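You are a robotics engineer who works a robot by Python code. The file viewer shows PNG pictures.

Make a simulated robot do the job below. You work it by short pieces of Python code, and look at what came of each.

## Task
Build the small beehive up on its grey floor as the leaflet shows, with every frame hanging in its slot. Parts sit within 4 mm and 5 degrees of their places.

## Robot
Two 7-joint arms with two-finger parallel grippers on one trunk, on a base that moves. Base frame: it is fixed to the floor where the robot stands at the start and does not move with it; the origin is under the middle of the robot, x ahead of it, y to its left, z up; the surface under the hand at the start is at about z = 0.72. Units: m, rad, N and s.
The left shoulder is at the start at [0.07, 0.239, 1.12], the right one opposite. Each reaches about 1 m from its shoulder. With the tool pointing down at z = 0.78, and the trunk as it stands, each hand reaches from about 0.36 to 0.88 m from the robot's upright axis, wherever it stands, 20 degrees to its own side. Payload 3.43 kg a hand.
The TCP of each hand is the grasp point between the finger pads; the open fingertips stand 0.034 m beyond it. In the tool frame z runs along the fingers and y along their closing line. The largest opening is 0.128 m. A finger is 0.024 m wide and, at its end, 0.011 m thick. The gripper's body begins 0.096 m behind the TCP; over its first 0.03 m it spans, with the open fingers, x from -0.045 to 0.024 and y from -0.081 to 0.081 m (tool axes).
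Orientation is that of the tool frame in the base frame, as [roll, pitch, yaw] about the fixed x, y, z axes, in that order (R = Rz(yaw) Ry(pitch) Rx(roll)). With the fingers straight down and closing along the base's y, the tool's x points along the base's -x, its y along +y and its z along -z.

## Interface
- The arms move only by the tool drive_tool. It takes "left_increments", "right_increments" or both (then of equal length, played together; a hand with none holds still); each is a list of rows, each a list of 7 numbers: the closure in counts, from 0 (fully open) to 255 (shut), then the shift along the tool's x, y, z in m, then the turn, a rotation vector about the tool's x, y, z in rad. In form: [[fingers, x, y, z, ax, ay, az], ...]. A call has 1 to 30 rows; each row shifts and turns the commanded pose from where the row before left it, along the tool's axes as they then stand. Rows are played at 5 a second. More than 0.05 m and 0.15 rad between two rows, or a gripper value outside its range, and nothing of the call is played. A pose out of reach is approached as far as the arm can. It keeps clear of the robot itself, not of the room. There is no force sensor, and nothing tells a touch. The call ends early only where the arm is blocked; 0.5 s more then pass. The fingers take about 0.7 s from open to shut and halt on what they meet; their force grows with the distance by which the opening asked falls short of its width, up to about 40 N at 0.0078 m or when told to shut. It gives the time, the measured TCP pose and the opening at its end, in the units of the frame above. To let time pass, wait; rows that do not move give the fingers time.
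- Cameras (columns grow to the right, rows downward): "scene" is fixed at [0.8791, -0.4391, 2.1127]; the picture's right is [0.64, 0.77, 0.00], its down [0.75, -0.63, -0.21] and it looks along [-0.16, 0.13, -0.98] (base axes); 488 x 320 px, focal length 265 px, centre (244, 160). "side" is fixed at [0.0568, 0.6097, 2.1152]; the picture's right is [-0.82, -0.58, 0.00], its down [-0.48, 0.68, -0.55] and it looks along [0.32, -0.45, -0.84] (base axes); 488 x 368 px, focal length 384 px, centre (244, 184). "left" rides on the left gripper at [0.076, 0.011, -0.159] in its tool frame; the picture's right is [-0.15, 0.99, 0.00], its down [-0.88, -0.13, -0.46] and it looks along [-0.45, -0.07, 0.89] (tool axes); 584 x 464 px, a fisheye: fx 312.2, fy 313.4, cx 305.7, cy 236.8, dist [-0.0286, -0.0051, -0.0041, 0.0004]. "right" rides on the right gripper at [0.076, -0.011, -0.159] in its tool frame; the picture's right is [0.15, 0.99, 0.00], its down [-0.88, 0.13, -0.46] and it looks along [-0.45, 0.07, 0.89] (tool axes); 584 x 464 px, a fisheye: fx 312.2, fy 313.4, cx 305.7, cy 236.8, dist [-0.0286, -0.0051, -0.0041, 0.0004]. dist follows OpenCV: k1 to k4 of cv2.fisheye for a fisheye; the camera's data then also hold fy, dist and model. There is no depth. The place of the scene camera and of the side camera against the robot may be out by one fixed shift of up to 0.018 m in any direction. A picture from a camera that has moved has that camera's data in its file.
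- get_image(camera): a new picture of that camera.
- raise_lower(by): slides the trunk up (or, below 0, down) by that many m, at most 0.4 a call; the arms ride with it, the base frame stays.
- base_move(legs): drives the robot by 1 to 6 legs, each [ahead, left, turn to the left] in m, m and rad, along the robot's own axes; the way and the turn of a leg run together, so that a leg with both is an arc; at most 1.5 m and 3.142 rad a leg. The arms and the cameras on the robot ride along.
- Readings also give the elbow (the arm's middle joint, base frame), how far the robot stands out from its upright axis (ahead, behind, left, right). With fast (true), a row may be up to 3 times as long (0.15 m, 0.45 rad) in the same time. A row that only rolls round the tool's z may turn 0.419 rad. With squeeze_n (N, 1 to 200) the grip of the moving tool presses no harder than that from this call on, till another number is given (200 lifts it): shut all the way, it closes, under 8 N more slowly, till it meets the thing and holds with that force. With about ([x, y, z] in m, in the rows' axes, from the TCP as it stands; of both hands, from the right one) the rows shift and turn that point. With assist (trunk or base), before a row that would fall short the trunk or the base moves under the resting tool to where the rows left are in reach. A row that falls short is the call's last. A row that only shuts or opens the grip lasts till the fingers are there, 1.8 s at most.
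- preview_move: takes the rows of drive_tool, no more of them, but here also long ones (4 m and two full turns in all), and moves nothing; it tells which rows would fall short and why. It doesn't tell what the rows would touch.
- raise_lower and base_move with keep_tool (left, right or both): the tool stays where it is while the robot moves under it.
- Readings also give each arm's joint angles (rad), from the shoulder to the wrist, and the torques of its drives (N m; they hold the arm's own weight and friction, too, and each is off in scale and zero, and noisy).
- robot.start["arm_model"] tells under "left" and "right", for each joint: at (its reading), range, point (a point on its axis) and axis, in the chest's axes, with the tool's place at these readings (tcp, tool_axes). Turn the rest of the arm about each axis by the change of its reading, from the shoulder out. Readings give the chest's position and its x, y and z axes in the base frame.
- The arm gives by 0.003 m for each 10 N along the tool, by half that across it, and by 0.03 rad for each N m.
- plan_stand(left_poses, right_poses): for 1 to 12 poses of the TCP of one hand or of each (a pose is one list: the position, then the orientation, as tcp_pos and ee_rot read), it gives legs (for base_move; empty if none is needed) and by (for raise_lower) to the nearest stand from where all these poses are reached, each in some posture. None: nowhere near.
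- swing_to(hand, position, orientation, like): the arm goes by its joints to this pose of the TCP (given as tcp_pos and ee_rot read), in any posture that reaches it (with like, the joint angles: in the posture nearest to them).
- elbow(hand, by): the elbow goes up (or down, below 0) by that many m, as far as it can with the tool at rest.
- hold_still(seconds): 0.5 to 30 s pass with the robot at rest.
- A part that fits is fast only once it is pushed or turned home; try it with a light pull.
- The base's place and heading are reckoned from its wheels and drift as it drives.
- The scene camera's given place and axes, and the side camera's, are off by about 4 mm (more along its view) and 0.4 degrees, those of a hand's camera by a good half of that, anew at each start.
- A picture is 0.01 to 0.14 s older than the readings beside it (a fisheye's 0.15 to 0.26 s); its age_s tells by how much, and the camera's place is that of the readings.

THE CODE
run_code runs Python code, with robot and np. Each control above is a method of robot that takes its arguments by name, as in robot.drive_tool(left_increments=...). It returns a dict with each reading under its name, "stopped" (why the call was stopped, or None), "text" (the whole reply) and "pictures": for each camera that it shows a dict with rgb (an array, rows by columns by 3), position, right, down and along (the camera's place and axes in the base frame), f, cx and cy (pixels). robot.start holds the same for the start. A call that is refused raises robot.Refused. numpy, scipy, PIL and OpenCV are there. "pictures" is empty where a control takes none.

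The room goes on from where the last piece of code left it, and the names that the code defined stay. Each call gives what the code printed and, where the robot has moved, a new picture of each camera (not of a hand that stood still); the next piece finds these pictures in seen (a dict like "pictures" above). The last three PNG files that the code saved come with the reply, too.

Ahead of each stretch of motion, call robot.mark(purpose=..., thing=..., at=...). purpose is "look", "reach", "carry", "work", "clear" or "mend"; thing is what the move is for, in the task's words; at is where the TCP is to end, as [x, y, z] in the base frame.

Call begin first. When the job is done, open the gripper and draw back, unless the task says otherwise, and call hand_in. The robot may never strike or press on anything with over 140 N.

Request:
begin()

```text
The code runs in /workdir/runs/start0.
t: 0.0
left_tcp_pos: [0.5895, 0.0757, 1.0788]
left_ee_rot: [3.139, -0.001, -3.141]
left_grip_width: 0.128
left_joint angles: [1.745, 0.389, -1.283, 1.634, -1.381, 1.908, -1.84]
left_joint torques: [25.23, -0.08, 10.74, -0.73, 0.23, 0.3, -0.32]
left_elbow: [0.4708, 0.3747, 1.2002]
right_tcp_pos: [0.4283, -0.4234, 1.0528]
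right_ee_rot: [3.14, -0.001, 3.14]
right_grip_width: 0.1282
right_joint angles: [-0.143, 2.182, 0.225, 2.135, 2.117, -1.299, 0.604]
right_joint torques: [9.17, 17.47, 6.73, -3.68, -0.19, 0.0, 0.04]
right_elbow: [0.1358, -0.5858, 1.3646]
trunk travel left (down, up): [-0.6, 0.34]
robot x, y, heading: [-0.0006, 0.002, 0.001]
stands out: [0.638, 0.299, 0.449, 0.676]
chest position: [0.0034, -0.0017, 1.119]
chest axes: [[1.0, 0.0, -0.0035], [0.0, 1.0, 0.0012], [0.0035, -0.0012, 1.0]]
at 0 s; pictures: scene, right, left, side
```

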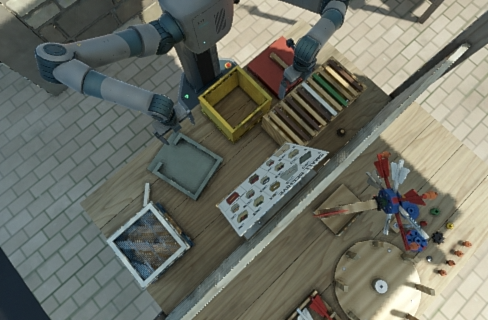

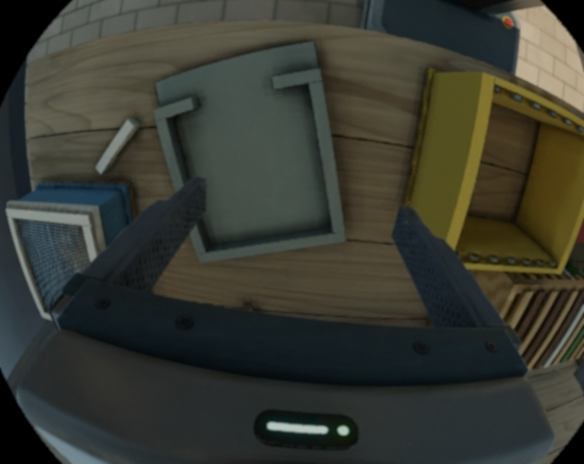

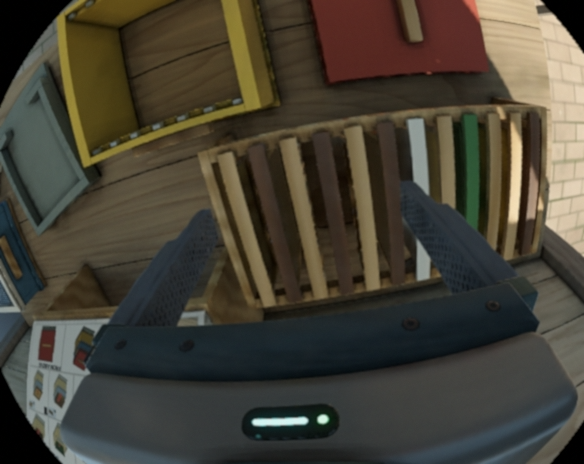

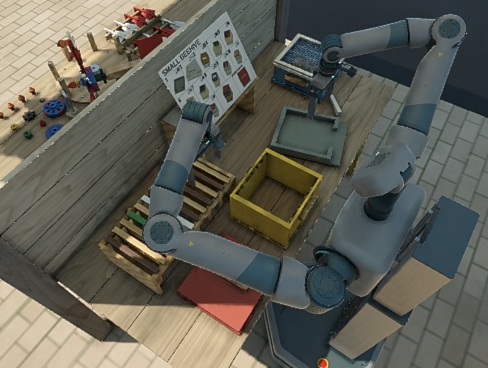

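```python
import cv2, json
from PIL import Image
print(robot.start.keys())
for k,v in robot.start.items():
    if k not in('pictures','text'): print(k, v)
for c,p in robot.start['pictures'].items():
    print(c,{k:v for k,v in p.items() if k!='rgb'})
def up(img,box,s,name):
    x0,y0,x1,y1=box
    im=Image.fromarray(img[y0:y1,x0:x1]).resize((int((x1-x0)*s),int((y1-y0)*s)),Image.BICUBIC)
    im.save(name)
P=robot.start['pictures']
up(P['scene']['rgb'],(70,20,400,310),4,'a.png')
up(P['side']['rgb'],(80,0,400,350),4,'b.png')
up(P['left']['rgb'],(0,0,584,464),2.5,'c.png')
```

```text
dict_keys(['stopped', 'text', 't', 'left_tcp_pos', 'left_ee_rot', 'left_grip_width', 'left_joint angles', 'left_joint torques', 'left_elbow', 'right_tcp_pos', 'right_ee_rot', 'right_grip_width', 'right_joint angles', 'right_joint torques', 'right_elbow', 'trunk travel left (down, up)', 'robot x, y, heading', 'stands out', 'chest position', 'chest axes', 'pictures', 'arm_model'])
stopped None
t 0.0
left_tcp_pos [0.5895, 0.0757, 1.0788]
left_ee_rot [3.139, -0.001, -3.141]
left_grip_width 0.128
left_joint angles [1.745, 0.389, -1.283, 1.634, -1.381, 1.908, -1.84]
left_joint torques [25.23, -0.08, 10.74, -0.73, 0.23, 0.3, -0.32]
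left_elbow [0.4708, 0.3747, 1.2002]
right_tcp_pos [0.4283, -0.4234, 1.0528]
right_ee_rot [3.14, -0.001, 3.14]
right_grip_width 0.1282
right_joint angles [-0.143, 2.182, 0.225, 2.135, 2.117, -1.299, 0.604]
right_joint torques [9.17, 17.47, 6.73, -3.68, -0.19, 0.0, 0.04]
right_elbow [0.1358, -0.5858, 1.3646]
trunk travel left (down, up) [-0.6, 0.34]
robot x, y, heading [-0.0006, 0.002, 0.001]
stands out [0.638, 0.299, 0.449, 0.676]
chest position [0.0034, -0.0017, 1.119]
chest axes [[1.0, 0.0, -0.0035], [0.0, 1.0, 0.0012], [0.0035, -0.0012, 1.0]]
arm_model {'left': {'at': [1.74446, 0.38868, -1.28282, 1.63398, -1.38021, 1.90799, -1.8401], 'range': [[-1.15192, 2.96706], [-0.40143, 2.56563], [-2.56563, 2.56563], [0.03491, 2.51327], [-2.86234, 2.86234], [-2.00713, 2.00713], [-3.00197, 3.00197]], 'point': [[0.0661, 0.1647, 0.0004], [0.0661, 0.2408, 0.0003], [0.1831, 0.2895, 0.0212], [0.4663, 0.3743, 0.0813], [0.5235, 0.2869, 0.1232], [0.5806, 0.0789, 0.1996], [0.581, 0.0788, 0.1446]], 'axis': [[0.0, -1.0, 0.0012], [-0.1763, 0.0012, 0.9843], [-0.9109, -0.3792, -0.1627], [0.275, -0.2639, -0.9245], [-0.2495, 0.9091, -0.3337], [0.9638, 0.2666, 0.0057], [-0.0064, 0.0015, 1.0]], 'slides': [False, False, False, False, False, False, False], 'tcp': [0.5821, 0.0785, -0.0364], 'tool_axes': [[-1.0, -0.0005, -0.0064], [-0.0005, 1.0, -0.0015], [0.0064, -0.0015, -1.0]]}, 'right': {'at': [-0.14242, 2.18149, 0.22497, 2.13489, 2.11726, -1.29765, 0.60441], 'range': [[-1.15192, 2.96706], [-0.40143, 2.56563], [-2.56563, 2.56563], [0.03491, 2.51327], [-2.86234, 2.86234], [-2.00713, 2.00713], [-3.00197, 3.00197]], 'point': [[0.0661, -0.1619, 0.0008], [0.0661, -0.2381, 0.0009], [0.0763, -0.3433, 0.074], [0.1324, -0.5846, 0.2461], [0.2375, -0.5461, 0.234], [0.4194, -0.4212, 0.1733], [0.4198, -0.4213, 0.1183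]], 'axis': [[0.0, -1.0, 0.0012], [-0.9904, 0.0002, 0.1385], [0.0794, -0.8186, 0.5689], [-0.1104, 0.5599, 0.8211], [0.7948, 0.5458, -0.2653], [0.5672, -0.8235, 0.005], [0.0066, -0.0016, -1.0]], 'slides': [False, False, False, False, False, False, False], 'tcp': [0.421, -0.4216, -0.0627], 'tool_axes': [[-1.0, 0.0013, -0.0066], [0.0013, 1.0, -0.0016], [0.0066, -0.0016, -1.0]]}}
scene {'position': array([ 0.8791, -0.4391,  2.1127]), 'right': array([0.6423, 0.7664, 0.    ]), 'down': array([ 0.7494, -0.6281, -0.2094]), 'along': array([-0.1605,  0.1345, -0.9778]), 'f': 265.4, 'cx': 244.0, 'cy': 160.0, 'age_s': 0.036}
right {'position': array([ 0.3529, -0.4354,  1.2122]), 'right': array([-1.455e-01,  9.893e-01,  9.000e-04]), 'down': array([0.8807, 0.1291, 0.4559]), 'along': array([ 0.4509,  0.0672, -0.8901]), 'f': 312.2, 'cx': 305.7, 'cy': 236.8, 'fy': 313.4, 'dist': array([-0.0286, -0.0051, -0.0041,  0.0004]), 'model': 'fisheye', 'age_s': 0.167}
left {'position': array([0.5127, 0.0859, 1.2394]), 'right': array([1.459e-01, 9.893e-01, 3.000e-04]), 'down': array([ 0.881, -0.13 ,  0.455]), 'along': array([ 0.4501, -0.0661, -0.8905]), 'f': 312.2, 'cx': 305.7, 'cy': 236.8, 'fy': 313.4, 'dist': array([-0.0286, -0.0051, -0.0041,  0.0004]), 'model': 'fisheye', 'age_s': 0.248}
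side {'position': array([0.0568, 0.6097, 2.1152]), 'right': array([-0.8161, -0.5779,  0.    ]), 'down': array([-0.4841,  0.6836, -0.5463]), 'along': array([ 0.3157, -0.4458, -0.8376]), 'f': 384.0, 'cx': 244.0, 'cy': 184.0, 'age_s': 0.032}
at 0 s; pictures: a.png, b.png, c.png
```

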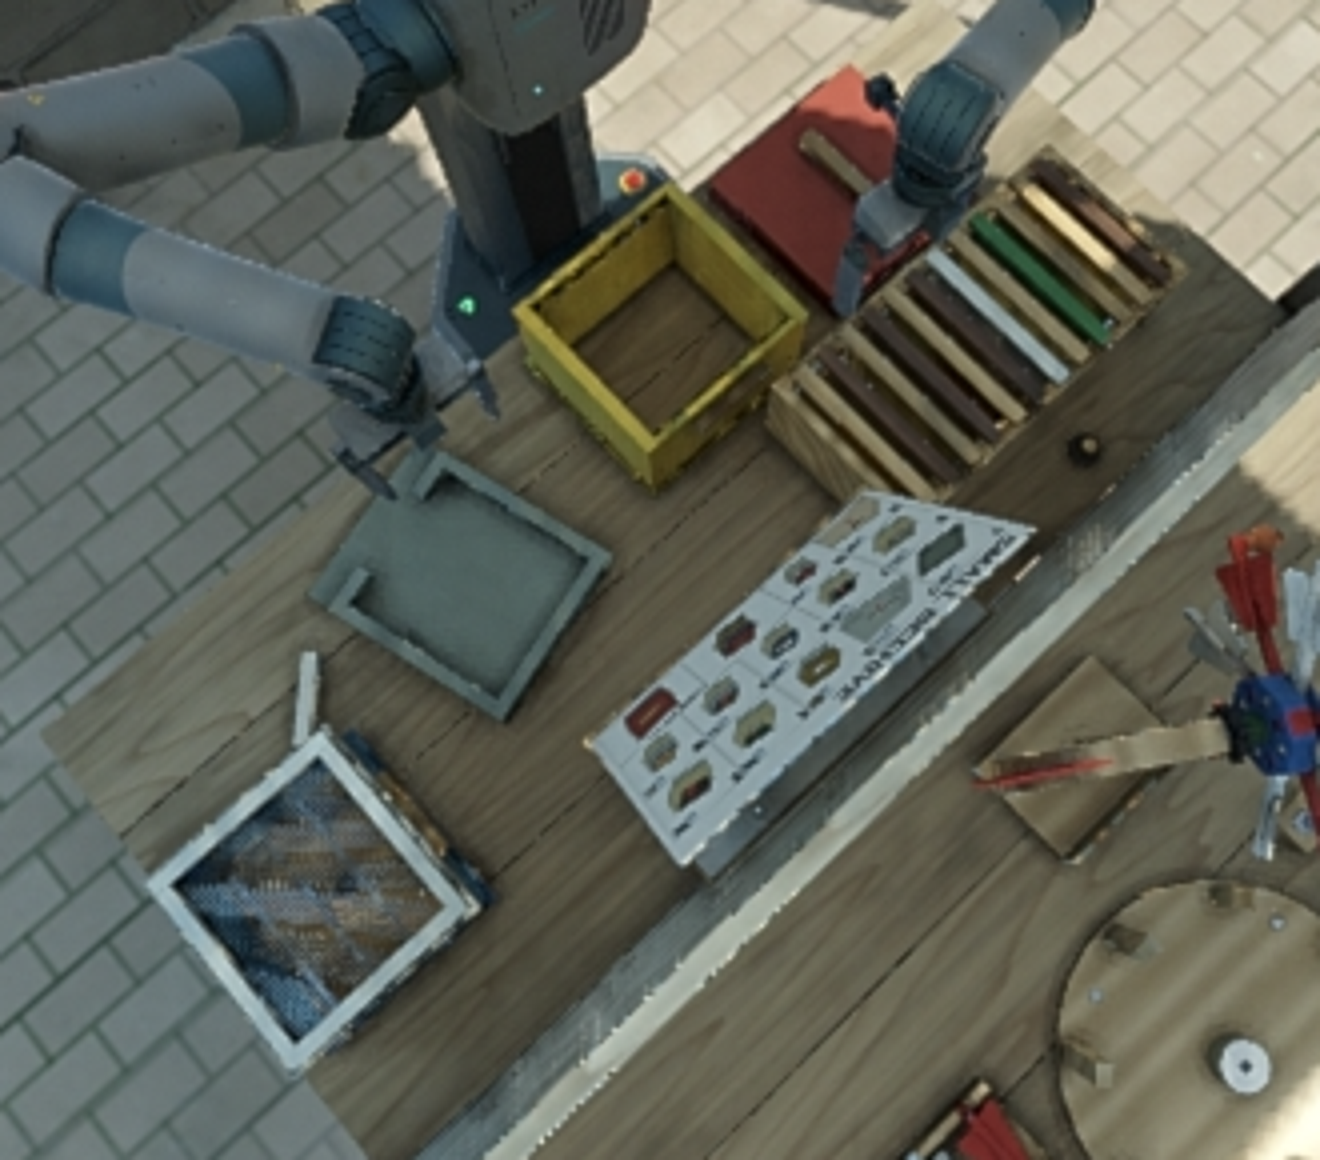

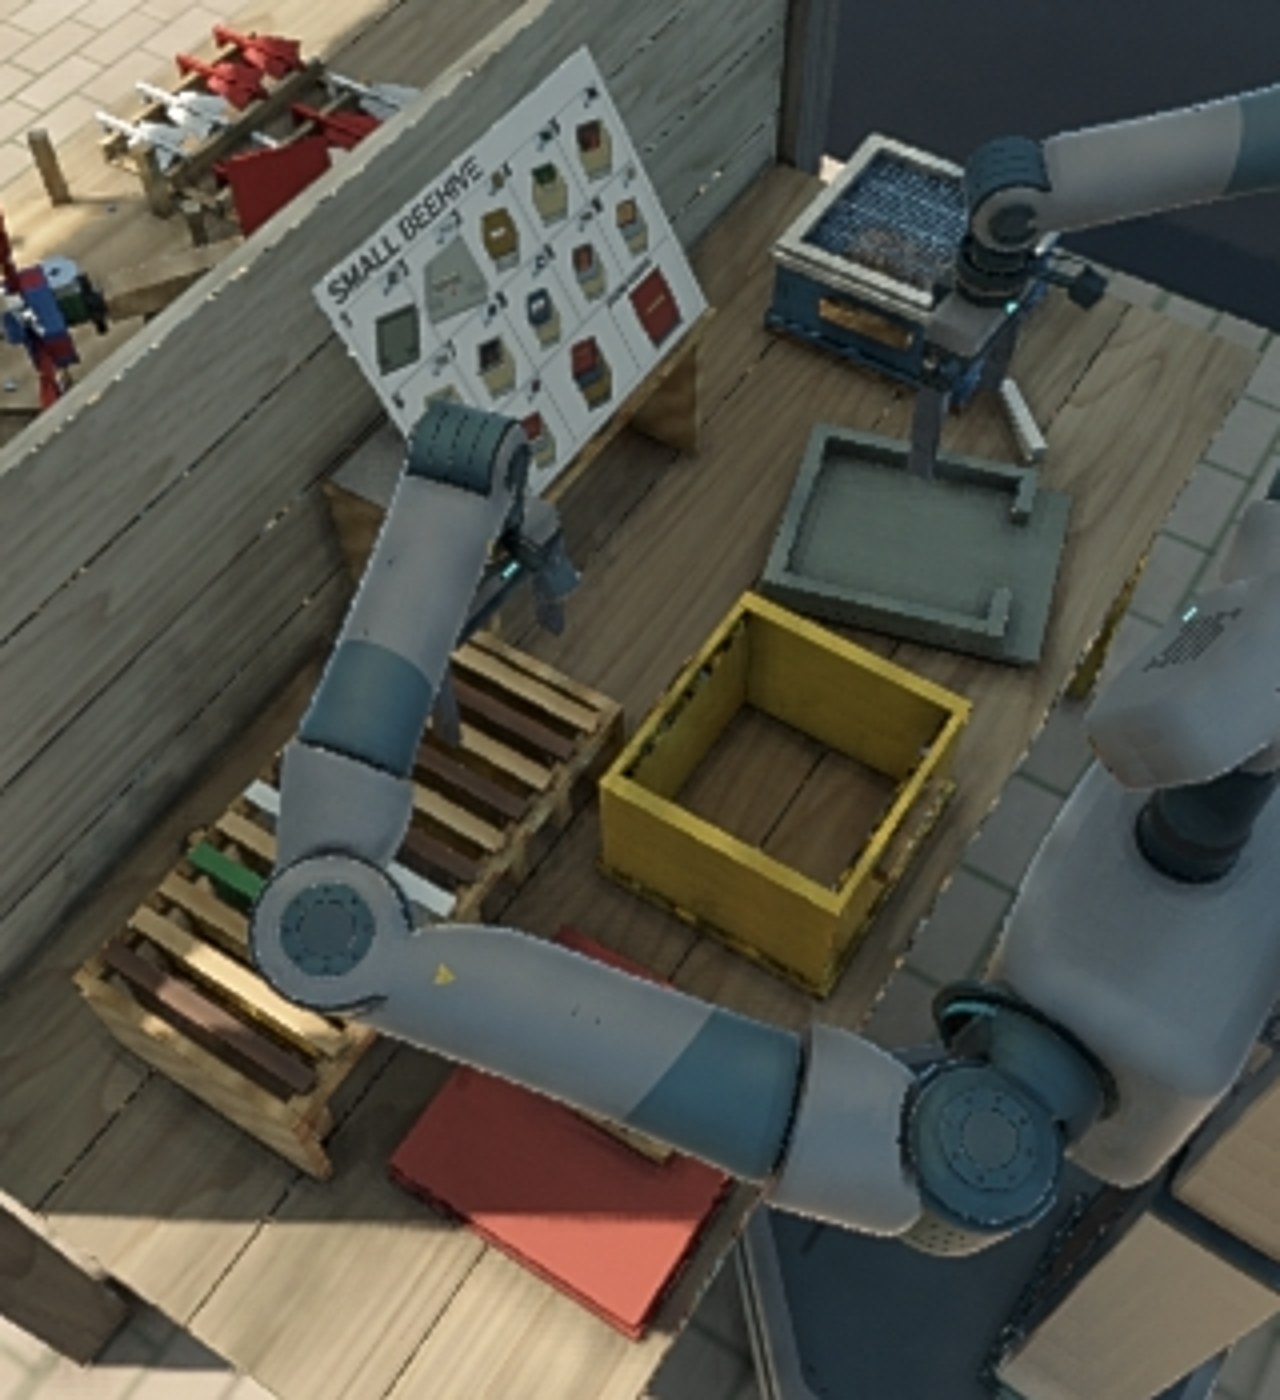

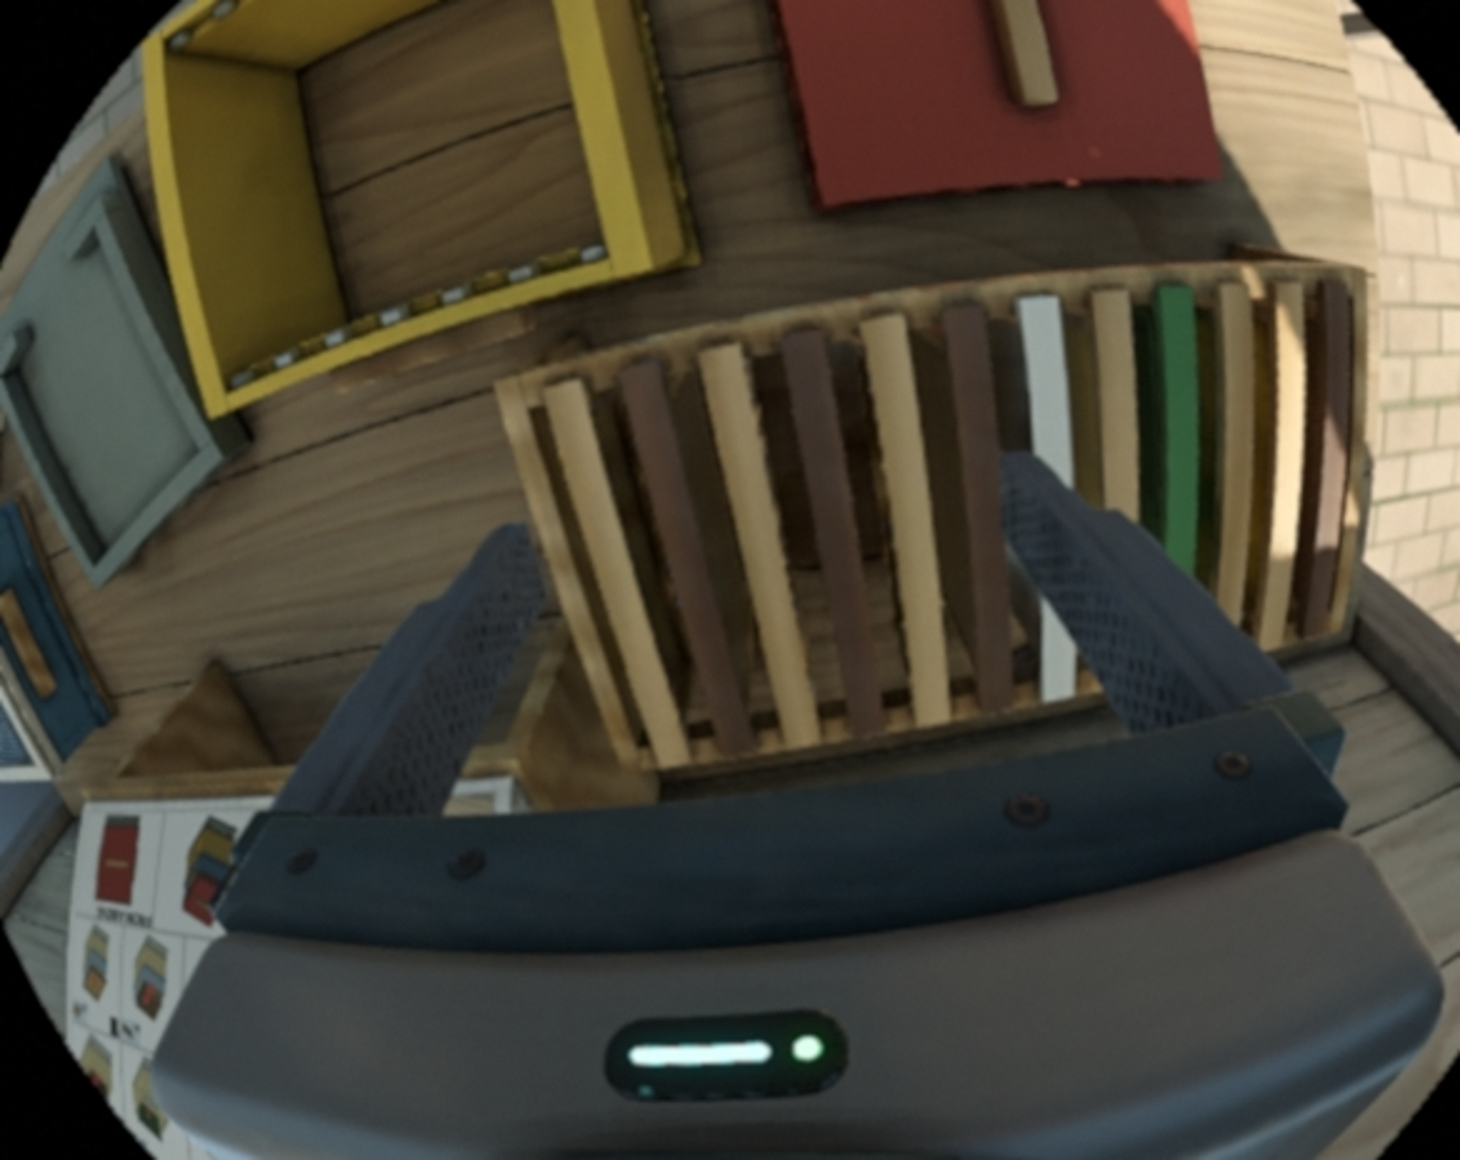

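```python
from scipy.spatial.transform import Rotation as Rot
from scipy.optimize import least_squares
np.set_printoptions(precision=4,suppress=True,linewidth=150)
def ray(p,u,v):
    fy=p.get('fy',p['f'])
    x=(u-p['cx'])/p['f']; y=(v-p['cy'])/fy
    if p.get('model')=='fisheye':
        td=np.hypot(x,y); k=p['dist']; t=td
        for _ in range(20):
            t2=t*t
            fv=t*(1+k[0]*t2+k[1]*t2**2+k[2]*t2**3+k[3]*t2**4)-td
            df=1+3*k[0]*t2+5*k[1]*t2**2+7*k[2]*t2**3+9*k[3]*t2**4
            t-=fv/df
        if td<1e-9: d=np.array([0,0,1.])
        else: d=np.array([np.sin(t)*x/td,np.sin(t)*y/td,np.cos(t)])
    else: d=np.array([x,y,1.])
    w=d[0]*np.array(p['right'])+d[1]*np.array(p['down'])+d[2]*np.array(p['along'])
    return np.array(p['position'],float),w/np.linalg.norm(w)
def proj(p,X):
    X=np.asarray(X,float); D=X-np.array(p['position'])
    x=D@np.array(p['right']);y=D@np.array(p['down']);z=D@np.array(p['along'])
    fy=p.get('fy',p['f'])
    if p.get('model')=='fisheye':
        r=np.hypot(x,y)+1e-12;t=np.arctan2(r,z);k=p['dist'];t2=t*t
        td=t*(1+k[0]*t2+k[1]*t2**2+k[2]*t2**3+k[3]*t2**4)
        return np.stack([p['cx']+p['f']*td*x/r,p['cy']+fy*td*y/r],-1)
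    return np.stack([p['cx']+p['f']*x/z,p['cy']+fy*y/z],-1)
def onz(p,u,v,z):
    o,d=ray(p,u,v); return o+d*(z-o[2])/d[2]
def tri(obs):
    A=np.zeros((3,3));b=np.zeros(3)
    for p,u,v in obs:
        o,d=ray(p,u,v);M=np.eye(3)-np.outer(d,d);A+=M;b+=M@o
    X=np.linalg.solve(A,b)
    return X,[np.round(proj(p,X)-[u,v],1) for p,u,v in obs]
P0=P
def sc(x,y): return (P0['scene'],70+x/4-0.5,20+y/4-0.5)
def sd(x,y): return (P0['side'],80+x/4-0.5,y/4-0.5)
def lf(x,y): return (P0['left'],x/2.5-0.5,y/2.5-0.5)
print('leaf TL',tri([sc(1035,528),sd(312,290)]))
print('leaf TR',tri([sc(683,865),sd(585,45)]))
print('leaf BR',tri([sc(590,745),sd(708,308)]))
print('yel far right',tri([sc(655,452),sd(750,592),lf(212,416)]))
print('yel far left',tri([sc(808,316),sd(602,782),lf(647,272)]))
print('yel near left',tri([sc(670,182),sd(838,910)]))
print('yel near right',tri([sc(514,312),sd(970,707),lf(143,40)]))
print('floor far right',tri([sc(505,715),sd(815,425),lf(98,585)]))
print('floor far left',tri([sc(610,555),sd(762,580),lf(228,455)]))
print('excl far left',tri([sc(472,905),sd(775,250)]))
print('excl far right',tri([sc(295,1068),sd(875,135)]))
up(P['right']['rgb'],(0,0,584,464),2.5,'c.png')
up(P['side']['rgb'],(150,5,270,130),10,'a.png')
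up(P['scene']['rgb'],(210,135,335,245),10,'b.png')
```

```text
leaf TL (array([ 0.8993, -0.0712,  1.2201]), [array([0.9, 0.1]), array([0.9, 0.1])])
leaf TR (array([ 0.9183, -0.4857,  1.225 ]), [array([0.5, 0.1]), array([ 0.4, -0. ])])
leaf BR (array([ 0.7708, -0.4967,  0.9618]), [array([0.4, 0.1]), array([ 0.4, -0.1])])
yel far right (array([ 0.5392, -0.2271,  0.8987]), [array([-0.9, -0.4]), array([-0.6,  1.4]), array([-1.6,  4.3])])
yel far left (array([0.5277, 0.0318, 0.8974]), [array([-0.1, -0.3]), array([0.4, 0.4]), array([-0.1,  2.9])])
yel near left (array([0.2806, 0.0175, 0.8985]), [array([0.2, 0. ]), array([ 0.3, -0. ])])
yel near right (array([ 0.2901, -0.241 ,  0.8947]), [array([ 0.2, -0.4]), array([0.4, 0.5]), array([-1.2,  2.3])])
floor far right (array([ 0.6549, -0.5654,  0.7817]), [array([-0.2, -0.1]), array([0.8, 1.8]), array([-0.6,  4. ])])
floor far left (array([ 0.5805, -0.3351,  0.7768]), [array([ 0.3, -0.1]), array([0.7, 1.7]), array([-2. ,  3.9])])
excl far left (array([ 0.8156, -0.7117,  0.8758]), [array([0.5, 0.1]), array([ 0.4, -0.1])])
excl far right (array([ 0.8255, -0.957 ,  0.8884]), [array([-0.,  0.]), array([-0., -0.])])
at 0 s; pictures: c.png, a.png, b.png
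```

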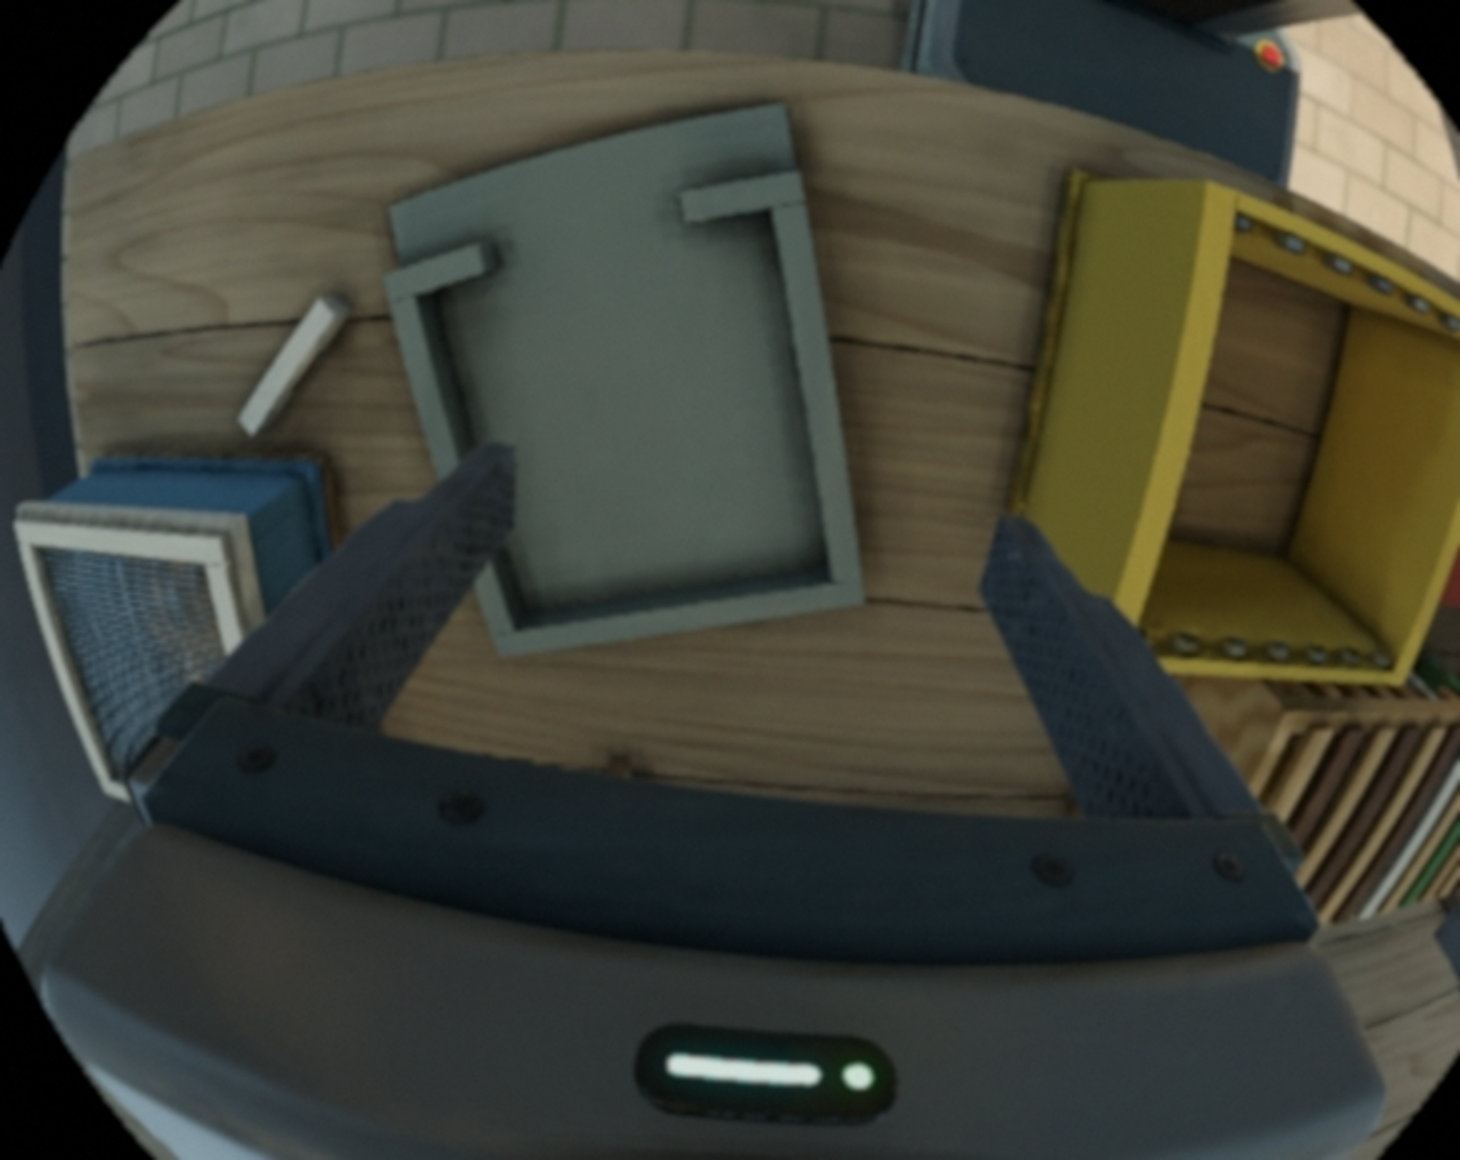

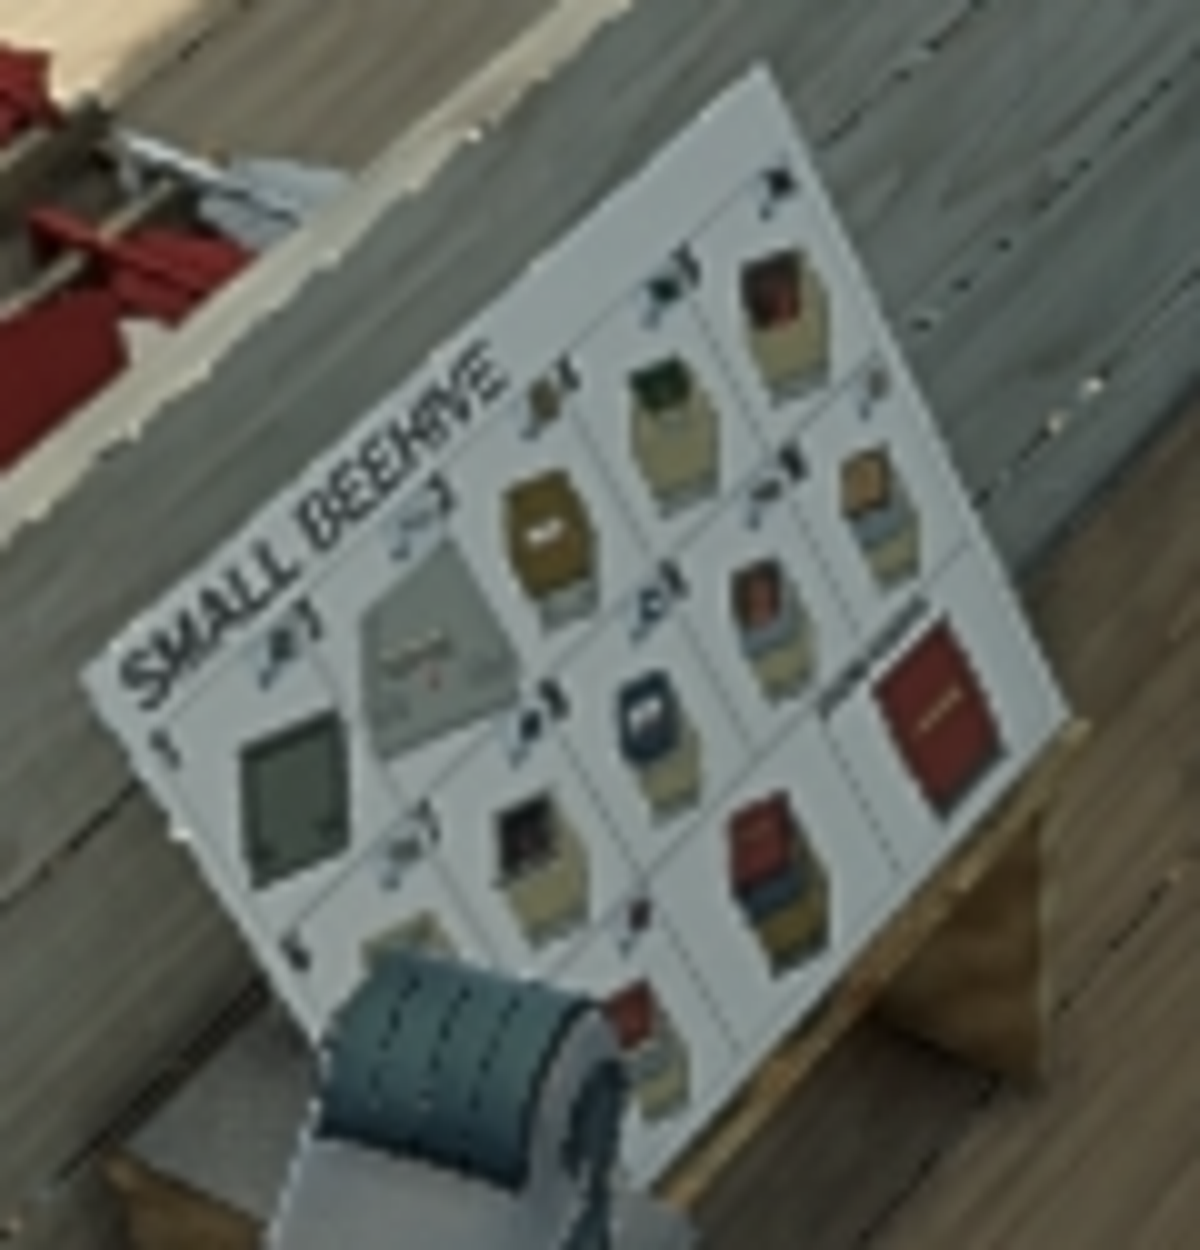

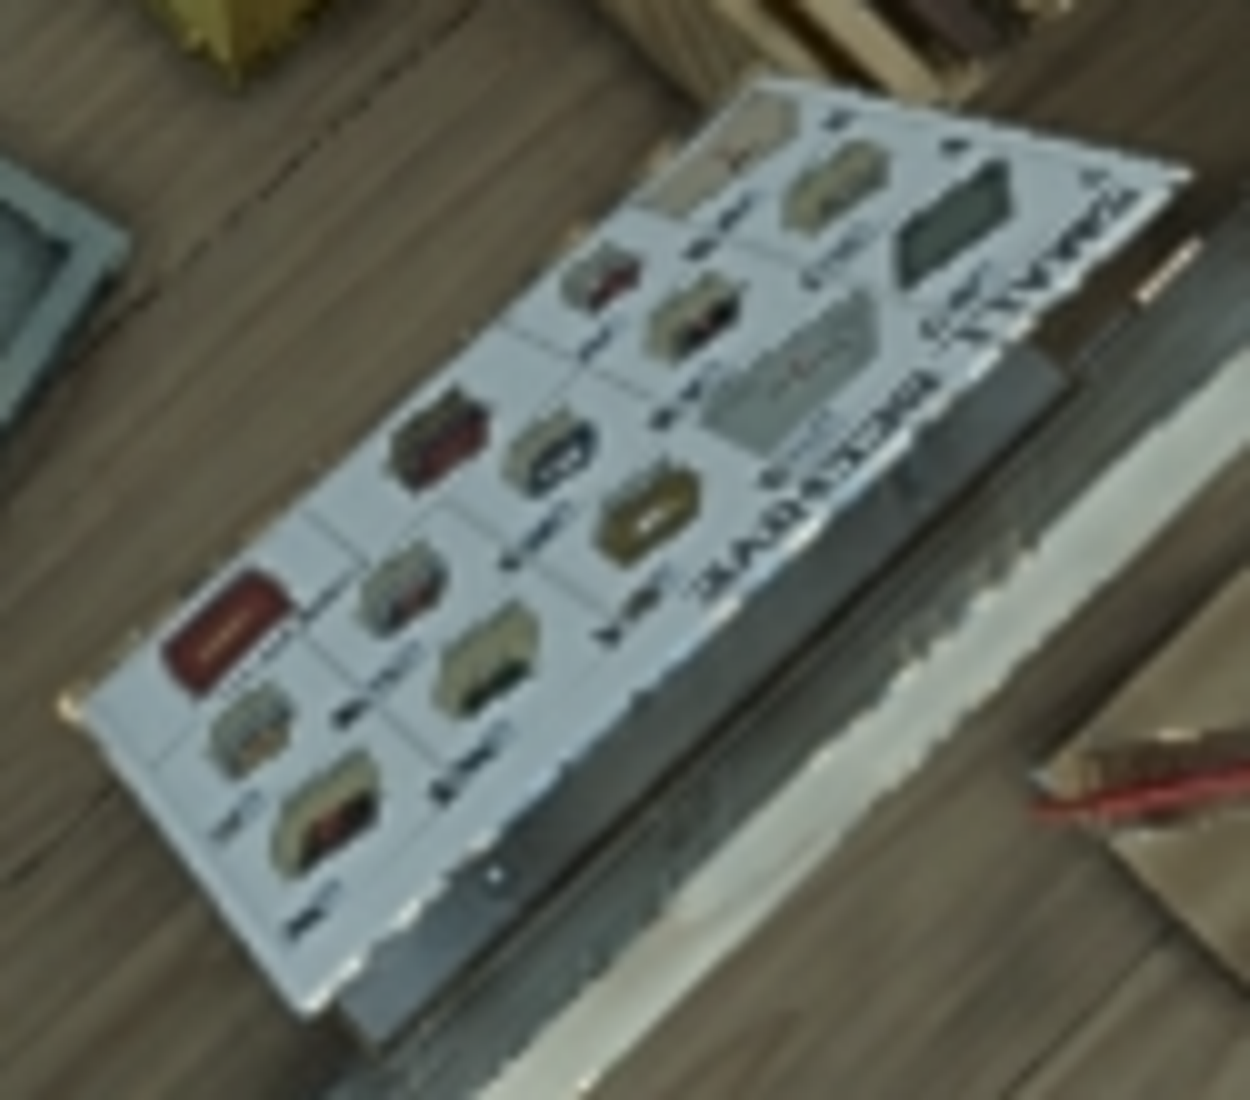

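```python
from scipy.spatial.transform import Slerp
def RM(rpy): return Rot.from_euler('xyz',rpy).as_matrix()
def rpy(R): return Rot.from_matrix(R).as_euler('xyz')
def Rz(a): return Rot.from_euler('z',a).as_matrix()
def Ry(a): return Rot.from_euler('y',a).as_matrix()
def Rx(a): return Rot.from_euler('x',a).as_matrix()
RD=np.diag([-1.,1,-1])
def down(yaw=0,pitch=0,roll=0):   # degrees; pitch>0: fingers point ahead
    return Rz(np.radians(yaw))@Ry(-np.radians(pitch))@Rx(np.radians(roll))@RD
ST={'last':robot.start}
def meas(h,r=None):
    r=r or ST['last']; return np.array(r[h+'_tcp_pos']),RM(r[h+'_ee_rot'])
CMD={h:[*meas(h),0] for h in('left','right')}
def cnt(w): return float(np.clip(255*(1-w/0.128),0,255))
def path(h,wps,v=0.045,w=0.135,n=None,ease=True,blend=0.0,start=None):
    """wps: list of (pos,R,grip); returns list of poses, one per row"""
    p0,R0,g0=start or CMD[h]
    K=[(np.array(p0),R0,g0)]
    for p,R,g in wps:
        K.append((K[-1][0] if p is None else np.array(p,float),K[-1][1] if R is None else R,K[-1][2] if g is None else g))
    L=[max(np.linalg.norm(b[0]-a[0])/v,Rot.from_matrix(a[1].T@b[1]).magnitude()/w,1e-3) for a,b in zip(K,K[1:])]
    S=np.r_[0,np.cumsum(L)];T=S[-1]
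    sl=Slerp(S,Rot.from_matrix([k[1] for k in K]))
    PP=np.array([k[0] for k in K]);G=np.array([k[2] for k in K],float)
    if n is None: n=int(np.ceil(T+(1.4 if ease and T>1.5 else 0)))
    n=max(n,1)
    wt=np.ones(n)
    if ease and n>=4: wt[0]=0.55;wt[-1]=0.35;wt[-2]=0.8
    s=np.clip(np.cumsum(wt)/wt.sum()*T,0,T)
    out=[]
    for si in s:
        b=min(blend,si,T-si)
        ss=np.linspace(si-b,si+b,9) if b>0 else np.array([si])
        p=np.array([np.interp(ss,S,PP[:,i]).mean() for i in range(3)])
        R=sl(np.clip(ss,0,T)).mean().as_matrix()
        out.append((p,R,float(np.interp(si,S,G))))
    return out
def rows(h,poses,start=None):
    p,R,_=start or CMD[h];out=[]
    for q,Q,g in poses:
        out.append([int(round(g)),*map(float,R.T@(q-p)),*map(float,Rot.from_matrix(R.T@Q).as_rotvec())]);p,R=q,Q
    return out
def report(r):
    for h in('left','right'):
        p,R=meas(h,r)
        print(h,'p',p,'err mm',np.round((p-CMD[h][0])*1e3,1),'rot err deg',np.round(np.degrees(Rot.from_matrix(R@CMD[h][1].T).as_rotvec()),2),'w',r[h+'_grip_width'],'q',r[h+'_joint angles'],'tq',r[h+'_joint torques'])
    print('t',r['t'],'stopped',r['stopped'],'chest',r['chest position'],'base',r['robot x, y, heading'])
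def play(left=None,right=None,quiet=False,**kw):
    D={h:list(x) for h,x in(('left',left),('right',right)) if x}
    n=max(len(x) for x in D.values())
    for h in D: D[h]+= [D[h][-1]]*(n-len(D[h]))
    for i in range(0,n,30):
        a={h+'_increments':rows(h,D[h][i:i+30]) for h in D}
        r=robot.drive_tool(**a,**kw);ST['last']=r
        for h in D: CMD[h]=list(D[h][i:i+30][-1])
        if r['stopped']:
            print('STOPPED',r['text']);break
    if not quiet: report(r)
    return r
def prev(left=None,right=None):
    a={h+'_increments':rows(h,x) for h,x in(('left',left),('right',right)) if x}
    r=robot.preview_move(**a);print(r['text'][:900]);return r
def snap(c):
    r=robot.get_image(camera=c);return r['pictures'][c]
def avg(c,n=6):
    ps=[snap(c) for _ in range(n)]
    p=dict(ps[-1]);p['rgb']=np.mean([q['rgb'].astype(float) for q in ps],0).round().astype(np.uint8);return p
look=path('right',[([0.76,-0.29,1.19],down(0,50),0)])
print(len(look));prev(right=look)
print(robot.get_image(camera='scene')['text'])
```

```text
10
every row is in reach
taken
at 0 s; pictures: scene, side
```

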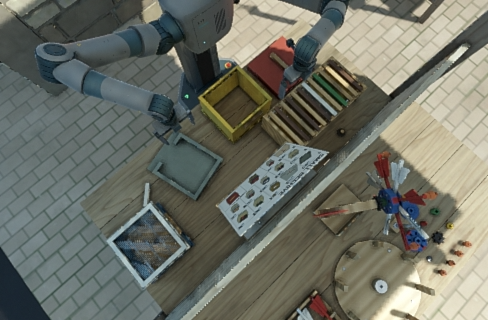

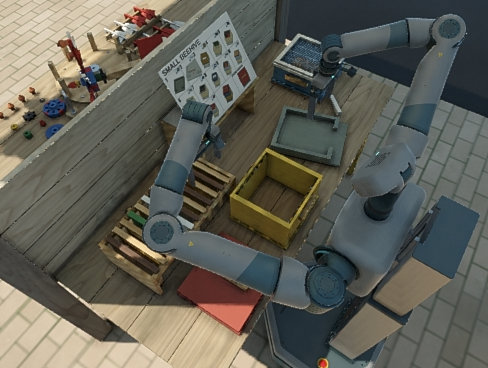

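```python
CAM={}
for h in('left','right'):
    p,R=meas(h,robot.start);c=P0[h]
    CAM[h]=(R.T@(c['position']-p),R.T@np.array([c['right'],c['down'],c['along']]).T)
    print(CAM[h])
def vcam(h,p,R):
    c=dict(P0[h]);c['position']=np.array(p)+R@CAM[h][0];A=R@CAM[h][1];c['right'],c['down'],c['along']=A.T;return c
TL=np.array([0.8993,-0.0712,1.2201]);TR=np.array([0.9183,-0.4857,1.225]);BR=np.array([0.7708,-0.4967,0.9618]);BL=TL+BR-TR
nl=np.cross(BL-TL,TR-TL);nl/=np.linalg.norm(nl);print(nl,np.linalg.norm(TR-TL),np.linalg.norm(BR-TR))
for p,pit in(([0.76,-0.29,1.19],50),([0.77,-0.28,1.17],50),([0.77,-0.28,1.18],55),([0.77,-0.28,1.17],60)):
    R=down(2,pit);c=vcam('right',p,R)
    print(p,pit,np.round(proj(c,np.array([TL,TR,BR,BL]))).tolist(),'tip clr',(np.array(p)+0.034*R[:,2]-TL)@nl,'cam',(c['position']-TL)@nl)
```

```text
(array([ 0.077 ,  0.0107, -0.1605]), array([[-0.1465, -0.8805, -0.451 ],
       [ 0.9892, -0.1293, -0.0687],
       [ 0.0021, -0.4562,  0.8899]]))
(array([ 0.0755, -0.0119, -0.1593]), array([[ 0.1471, -0.88  , -0.4517],
       [ 0.9891,  0.1312,  0.0665],
       [ 0.0008, -0.4566,  0.8898]]))
[-0.8712 -0.0341  0.4897] 0.4149641671277172 0.30191305039696453
[0.76, -0.29, 1.19] 50 [[469.0, 308.0], [115.0, 268.0], [139.0, 0.0], [513.0, 56.0]] tip clr 0.08068449529600703 cam 0.2847213738743198
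[0.77, -0.28, 1.17] 50 [[466.0, 324.0], [101.0, 283.0], [121.0, 6.0], [516.0, 59.0]] tip clr 0.06183714099156402 cam 0.2658740195698768
[0.77, -0.28, 1.18] 55 [[466.0, 305.0], [106.0, 264.0], [120.0, -11.0], [523.0, 44.0]] tip clr 0.06631185478294496 cam 0.2662258243574665
[0.77, -0.28, 1.17] 60 [[465.0, 304.0], [108.0, 262.0], [110.0, -16.0], [535.0, 42.0]] tip clr 0.06125052854692272 cam 0.25552045912475774
at 0 s; pictures: none, as the robot has not moved
```

```python
tgt=[0.765,-0.28,1.185]
robot.mark(purpose='look',thing='leaflet',at=tgt)
r=play(right=path('right',[(tgt,down(2,55),0)]))
L1=avg('right',8)
def rect(p,O,U,V,w,h,res=0.0003,interp=cv2.INTER_CUBIC):
    a=np.arange(0,w,res);b=np.arange(0,h,res)
    X=O+a[None,:,None]*U+b[:,None,None]*V
    uv=proj(p,X).astype(np.float32)
    return cv2.remap(p['rgb'],uv[...,0],uv[...,1],interp)
U=(TR-TL)/np.linalg.norm(TR-TL);V=np.cross(U,nl);V*=np.sign(V@(BL-TL))
im=rect(L1,TL-0.02*U-0.02*V,U,V,0.46,0.34);Image.fromarray(im).save('a.png')
```

```text
left p [0.5892 0.0762 1.079 ] err mm [-0.3  0.5  0.2] rot err deg [-0.    0.11  0.  ] w 0.128 q [1.745, 0.389, -1.283, 1.637, -1.379, 1.909, -1.836] tq [25.32, -0.52, 10.83, -0.95, 0.21, 0.4, -0.3]
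right p [ 0.7617 -0.2794  1.1883] err mm [-3.3  0.6  3.3] rot err deg [ 0.12 -0.11 -0.02] w 0.1282 q [-0.691, 2.436, 0.826, 1.782, 1.288, -0.785, 1.192] tq [19.46, 8.96, 7.54, -4.15, -0.76, 0.21, 0.1]
t 3.5 stopped None chest [0.0044, -0.0002, 1.1203] base [-0.0006, 0.002, 0.001]
at 3 s; pictures: scene, right, side, a.png
```

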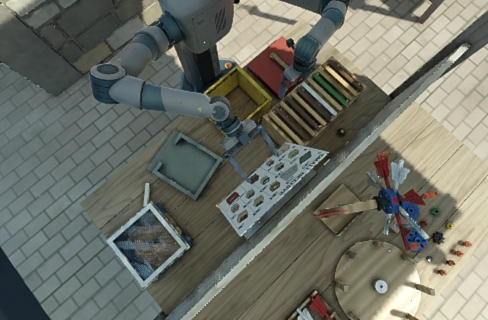

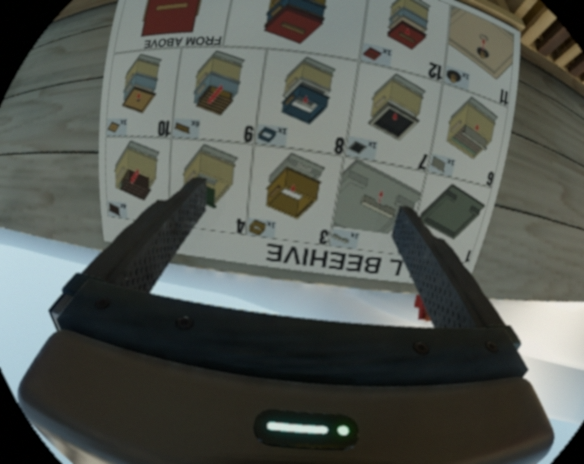

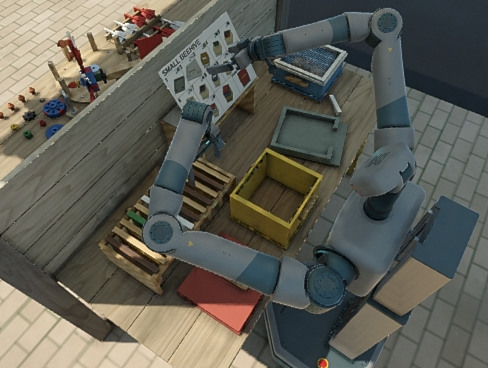

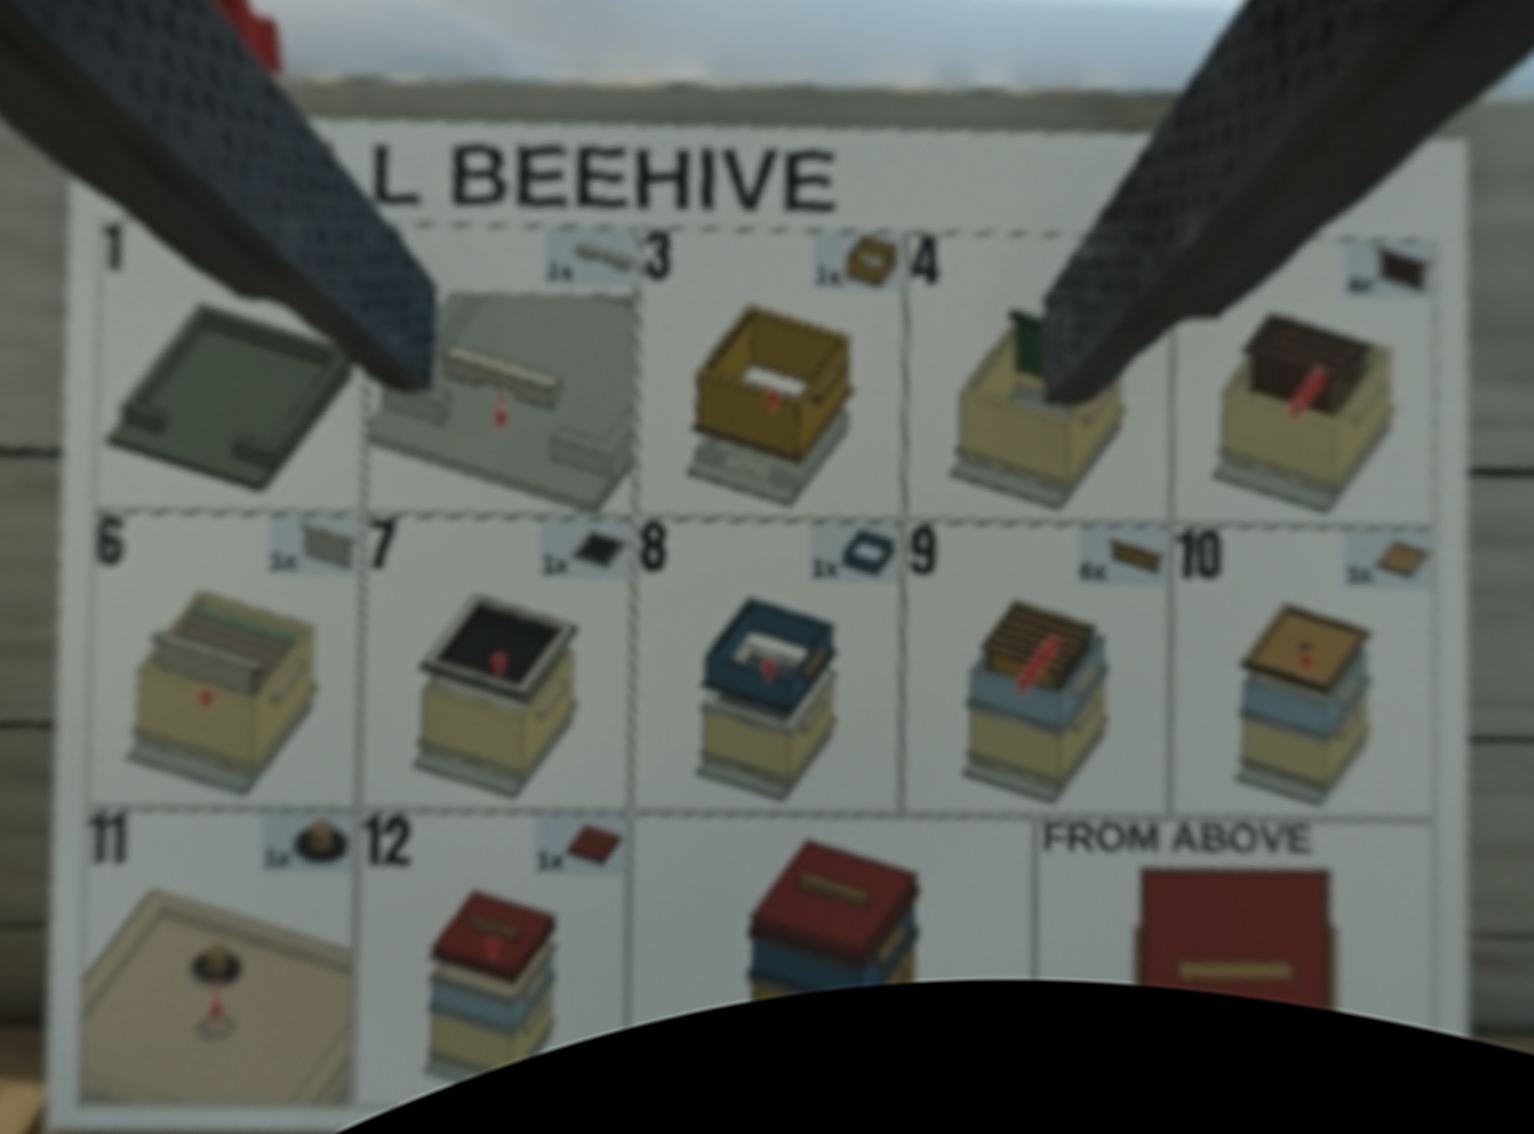

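```python
L1=avg('right',24)
def sharp(im,s,a=1.5,gain=1.0):
    f=im.astype(np.float32);b=cv2.GaussianBlur(f,(0,0),s)
    return np.clip((f+a*(f-b))*gain,0,255).astype(np.uint8)
L1s=dict(L1);L1s['rgb']=sharp(L1['rgb'],1.2,1.5,1.6)
O=TL-0.02*U-0.02*V
def pan(p,x0,y0,x1,y1,res=0.00012): return rect(p,O+x0*0.0003*U+y0*0.0003*V,U,V,(x1-x0)*0.0003,(y1-y0)*0.0003,res,cv2.INTER_LANCZOS4)
Image.fromarray(pan(L1s,350,220,920,520)).save('a.png')
Image.fromarray(np.hstack([pan(L1s,900,220,1450,520)])).save('b.png')
Image.fromarray(np.vstack([pan(L1s,80,510,640,810),pan(L1s,630,510,1190,810)])).save('c.png')
print(robot.hold_still.__doc__)
```

```text
None
at 3 s; pictures: a.png, b.png, c.png
```

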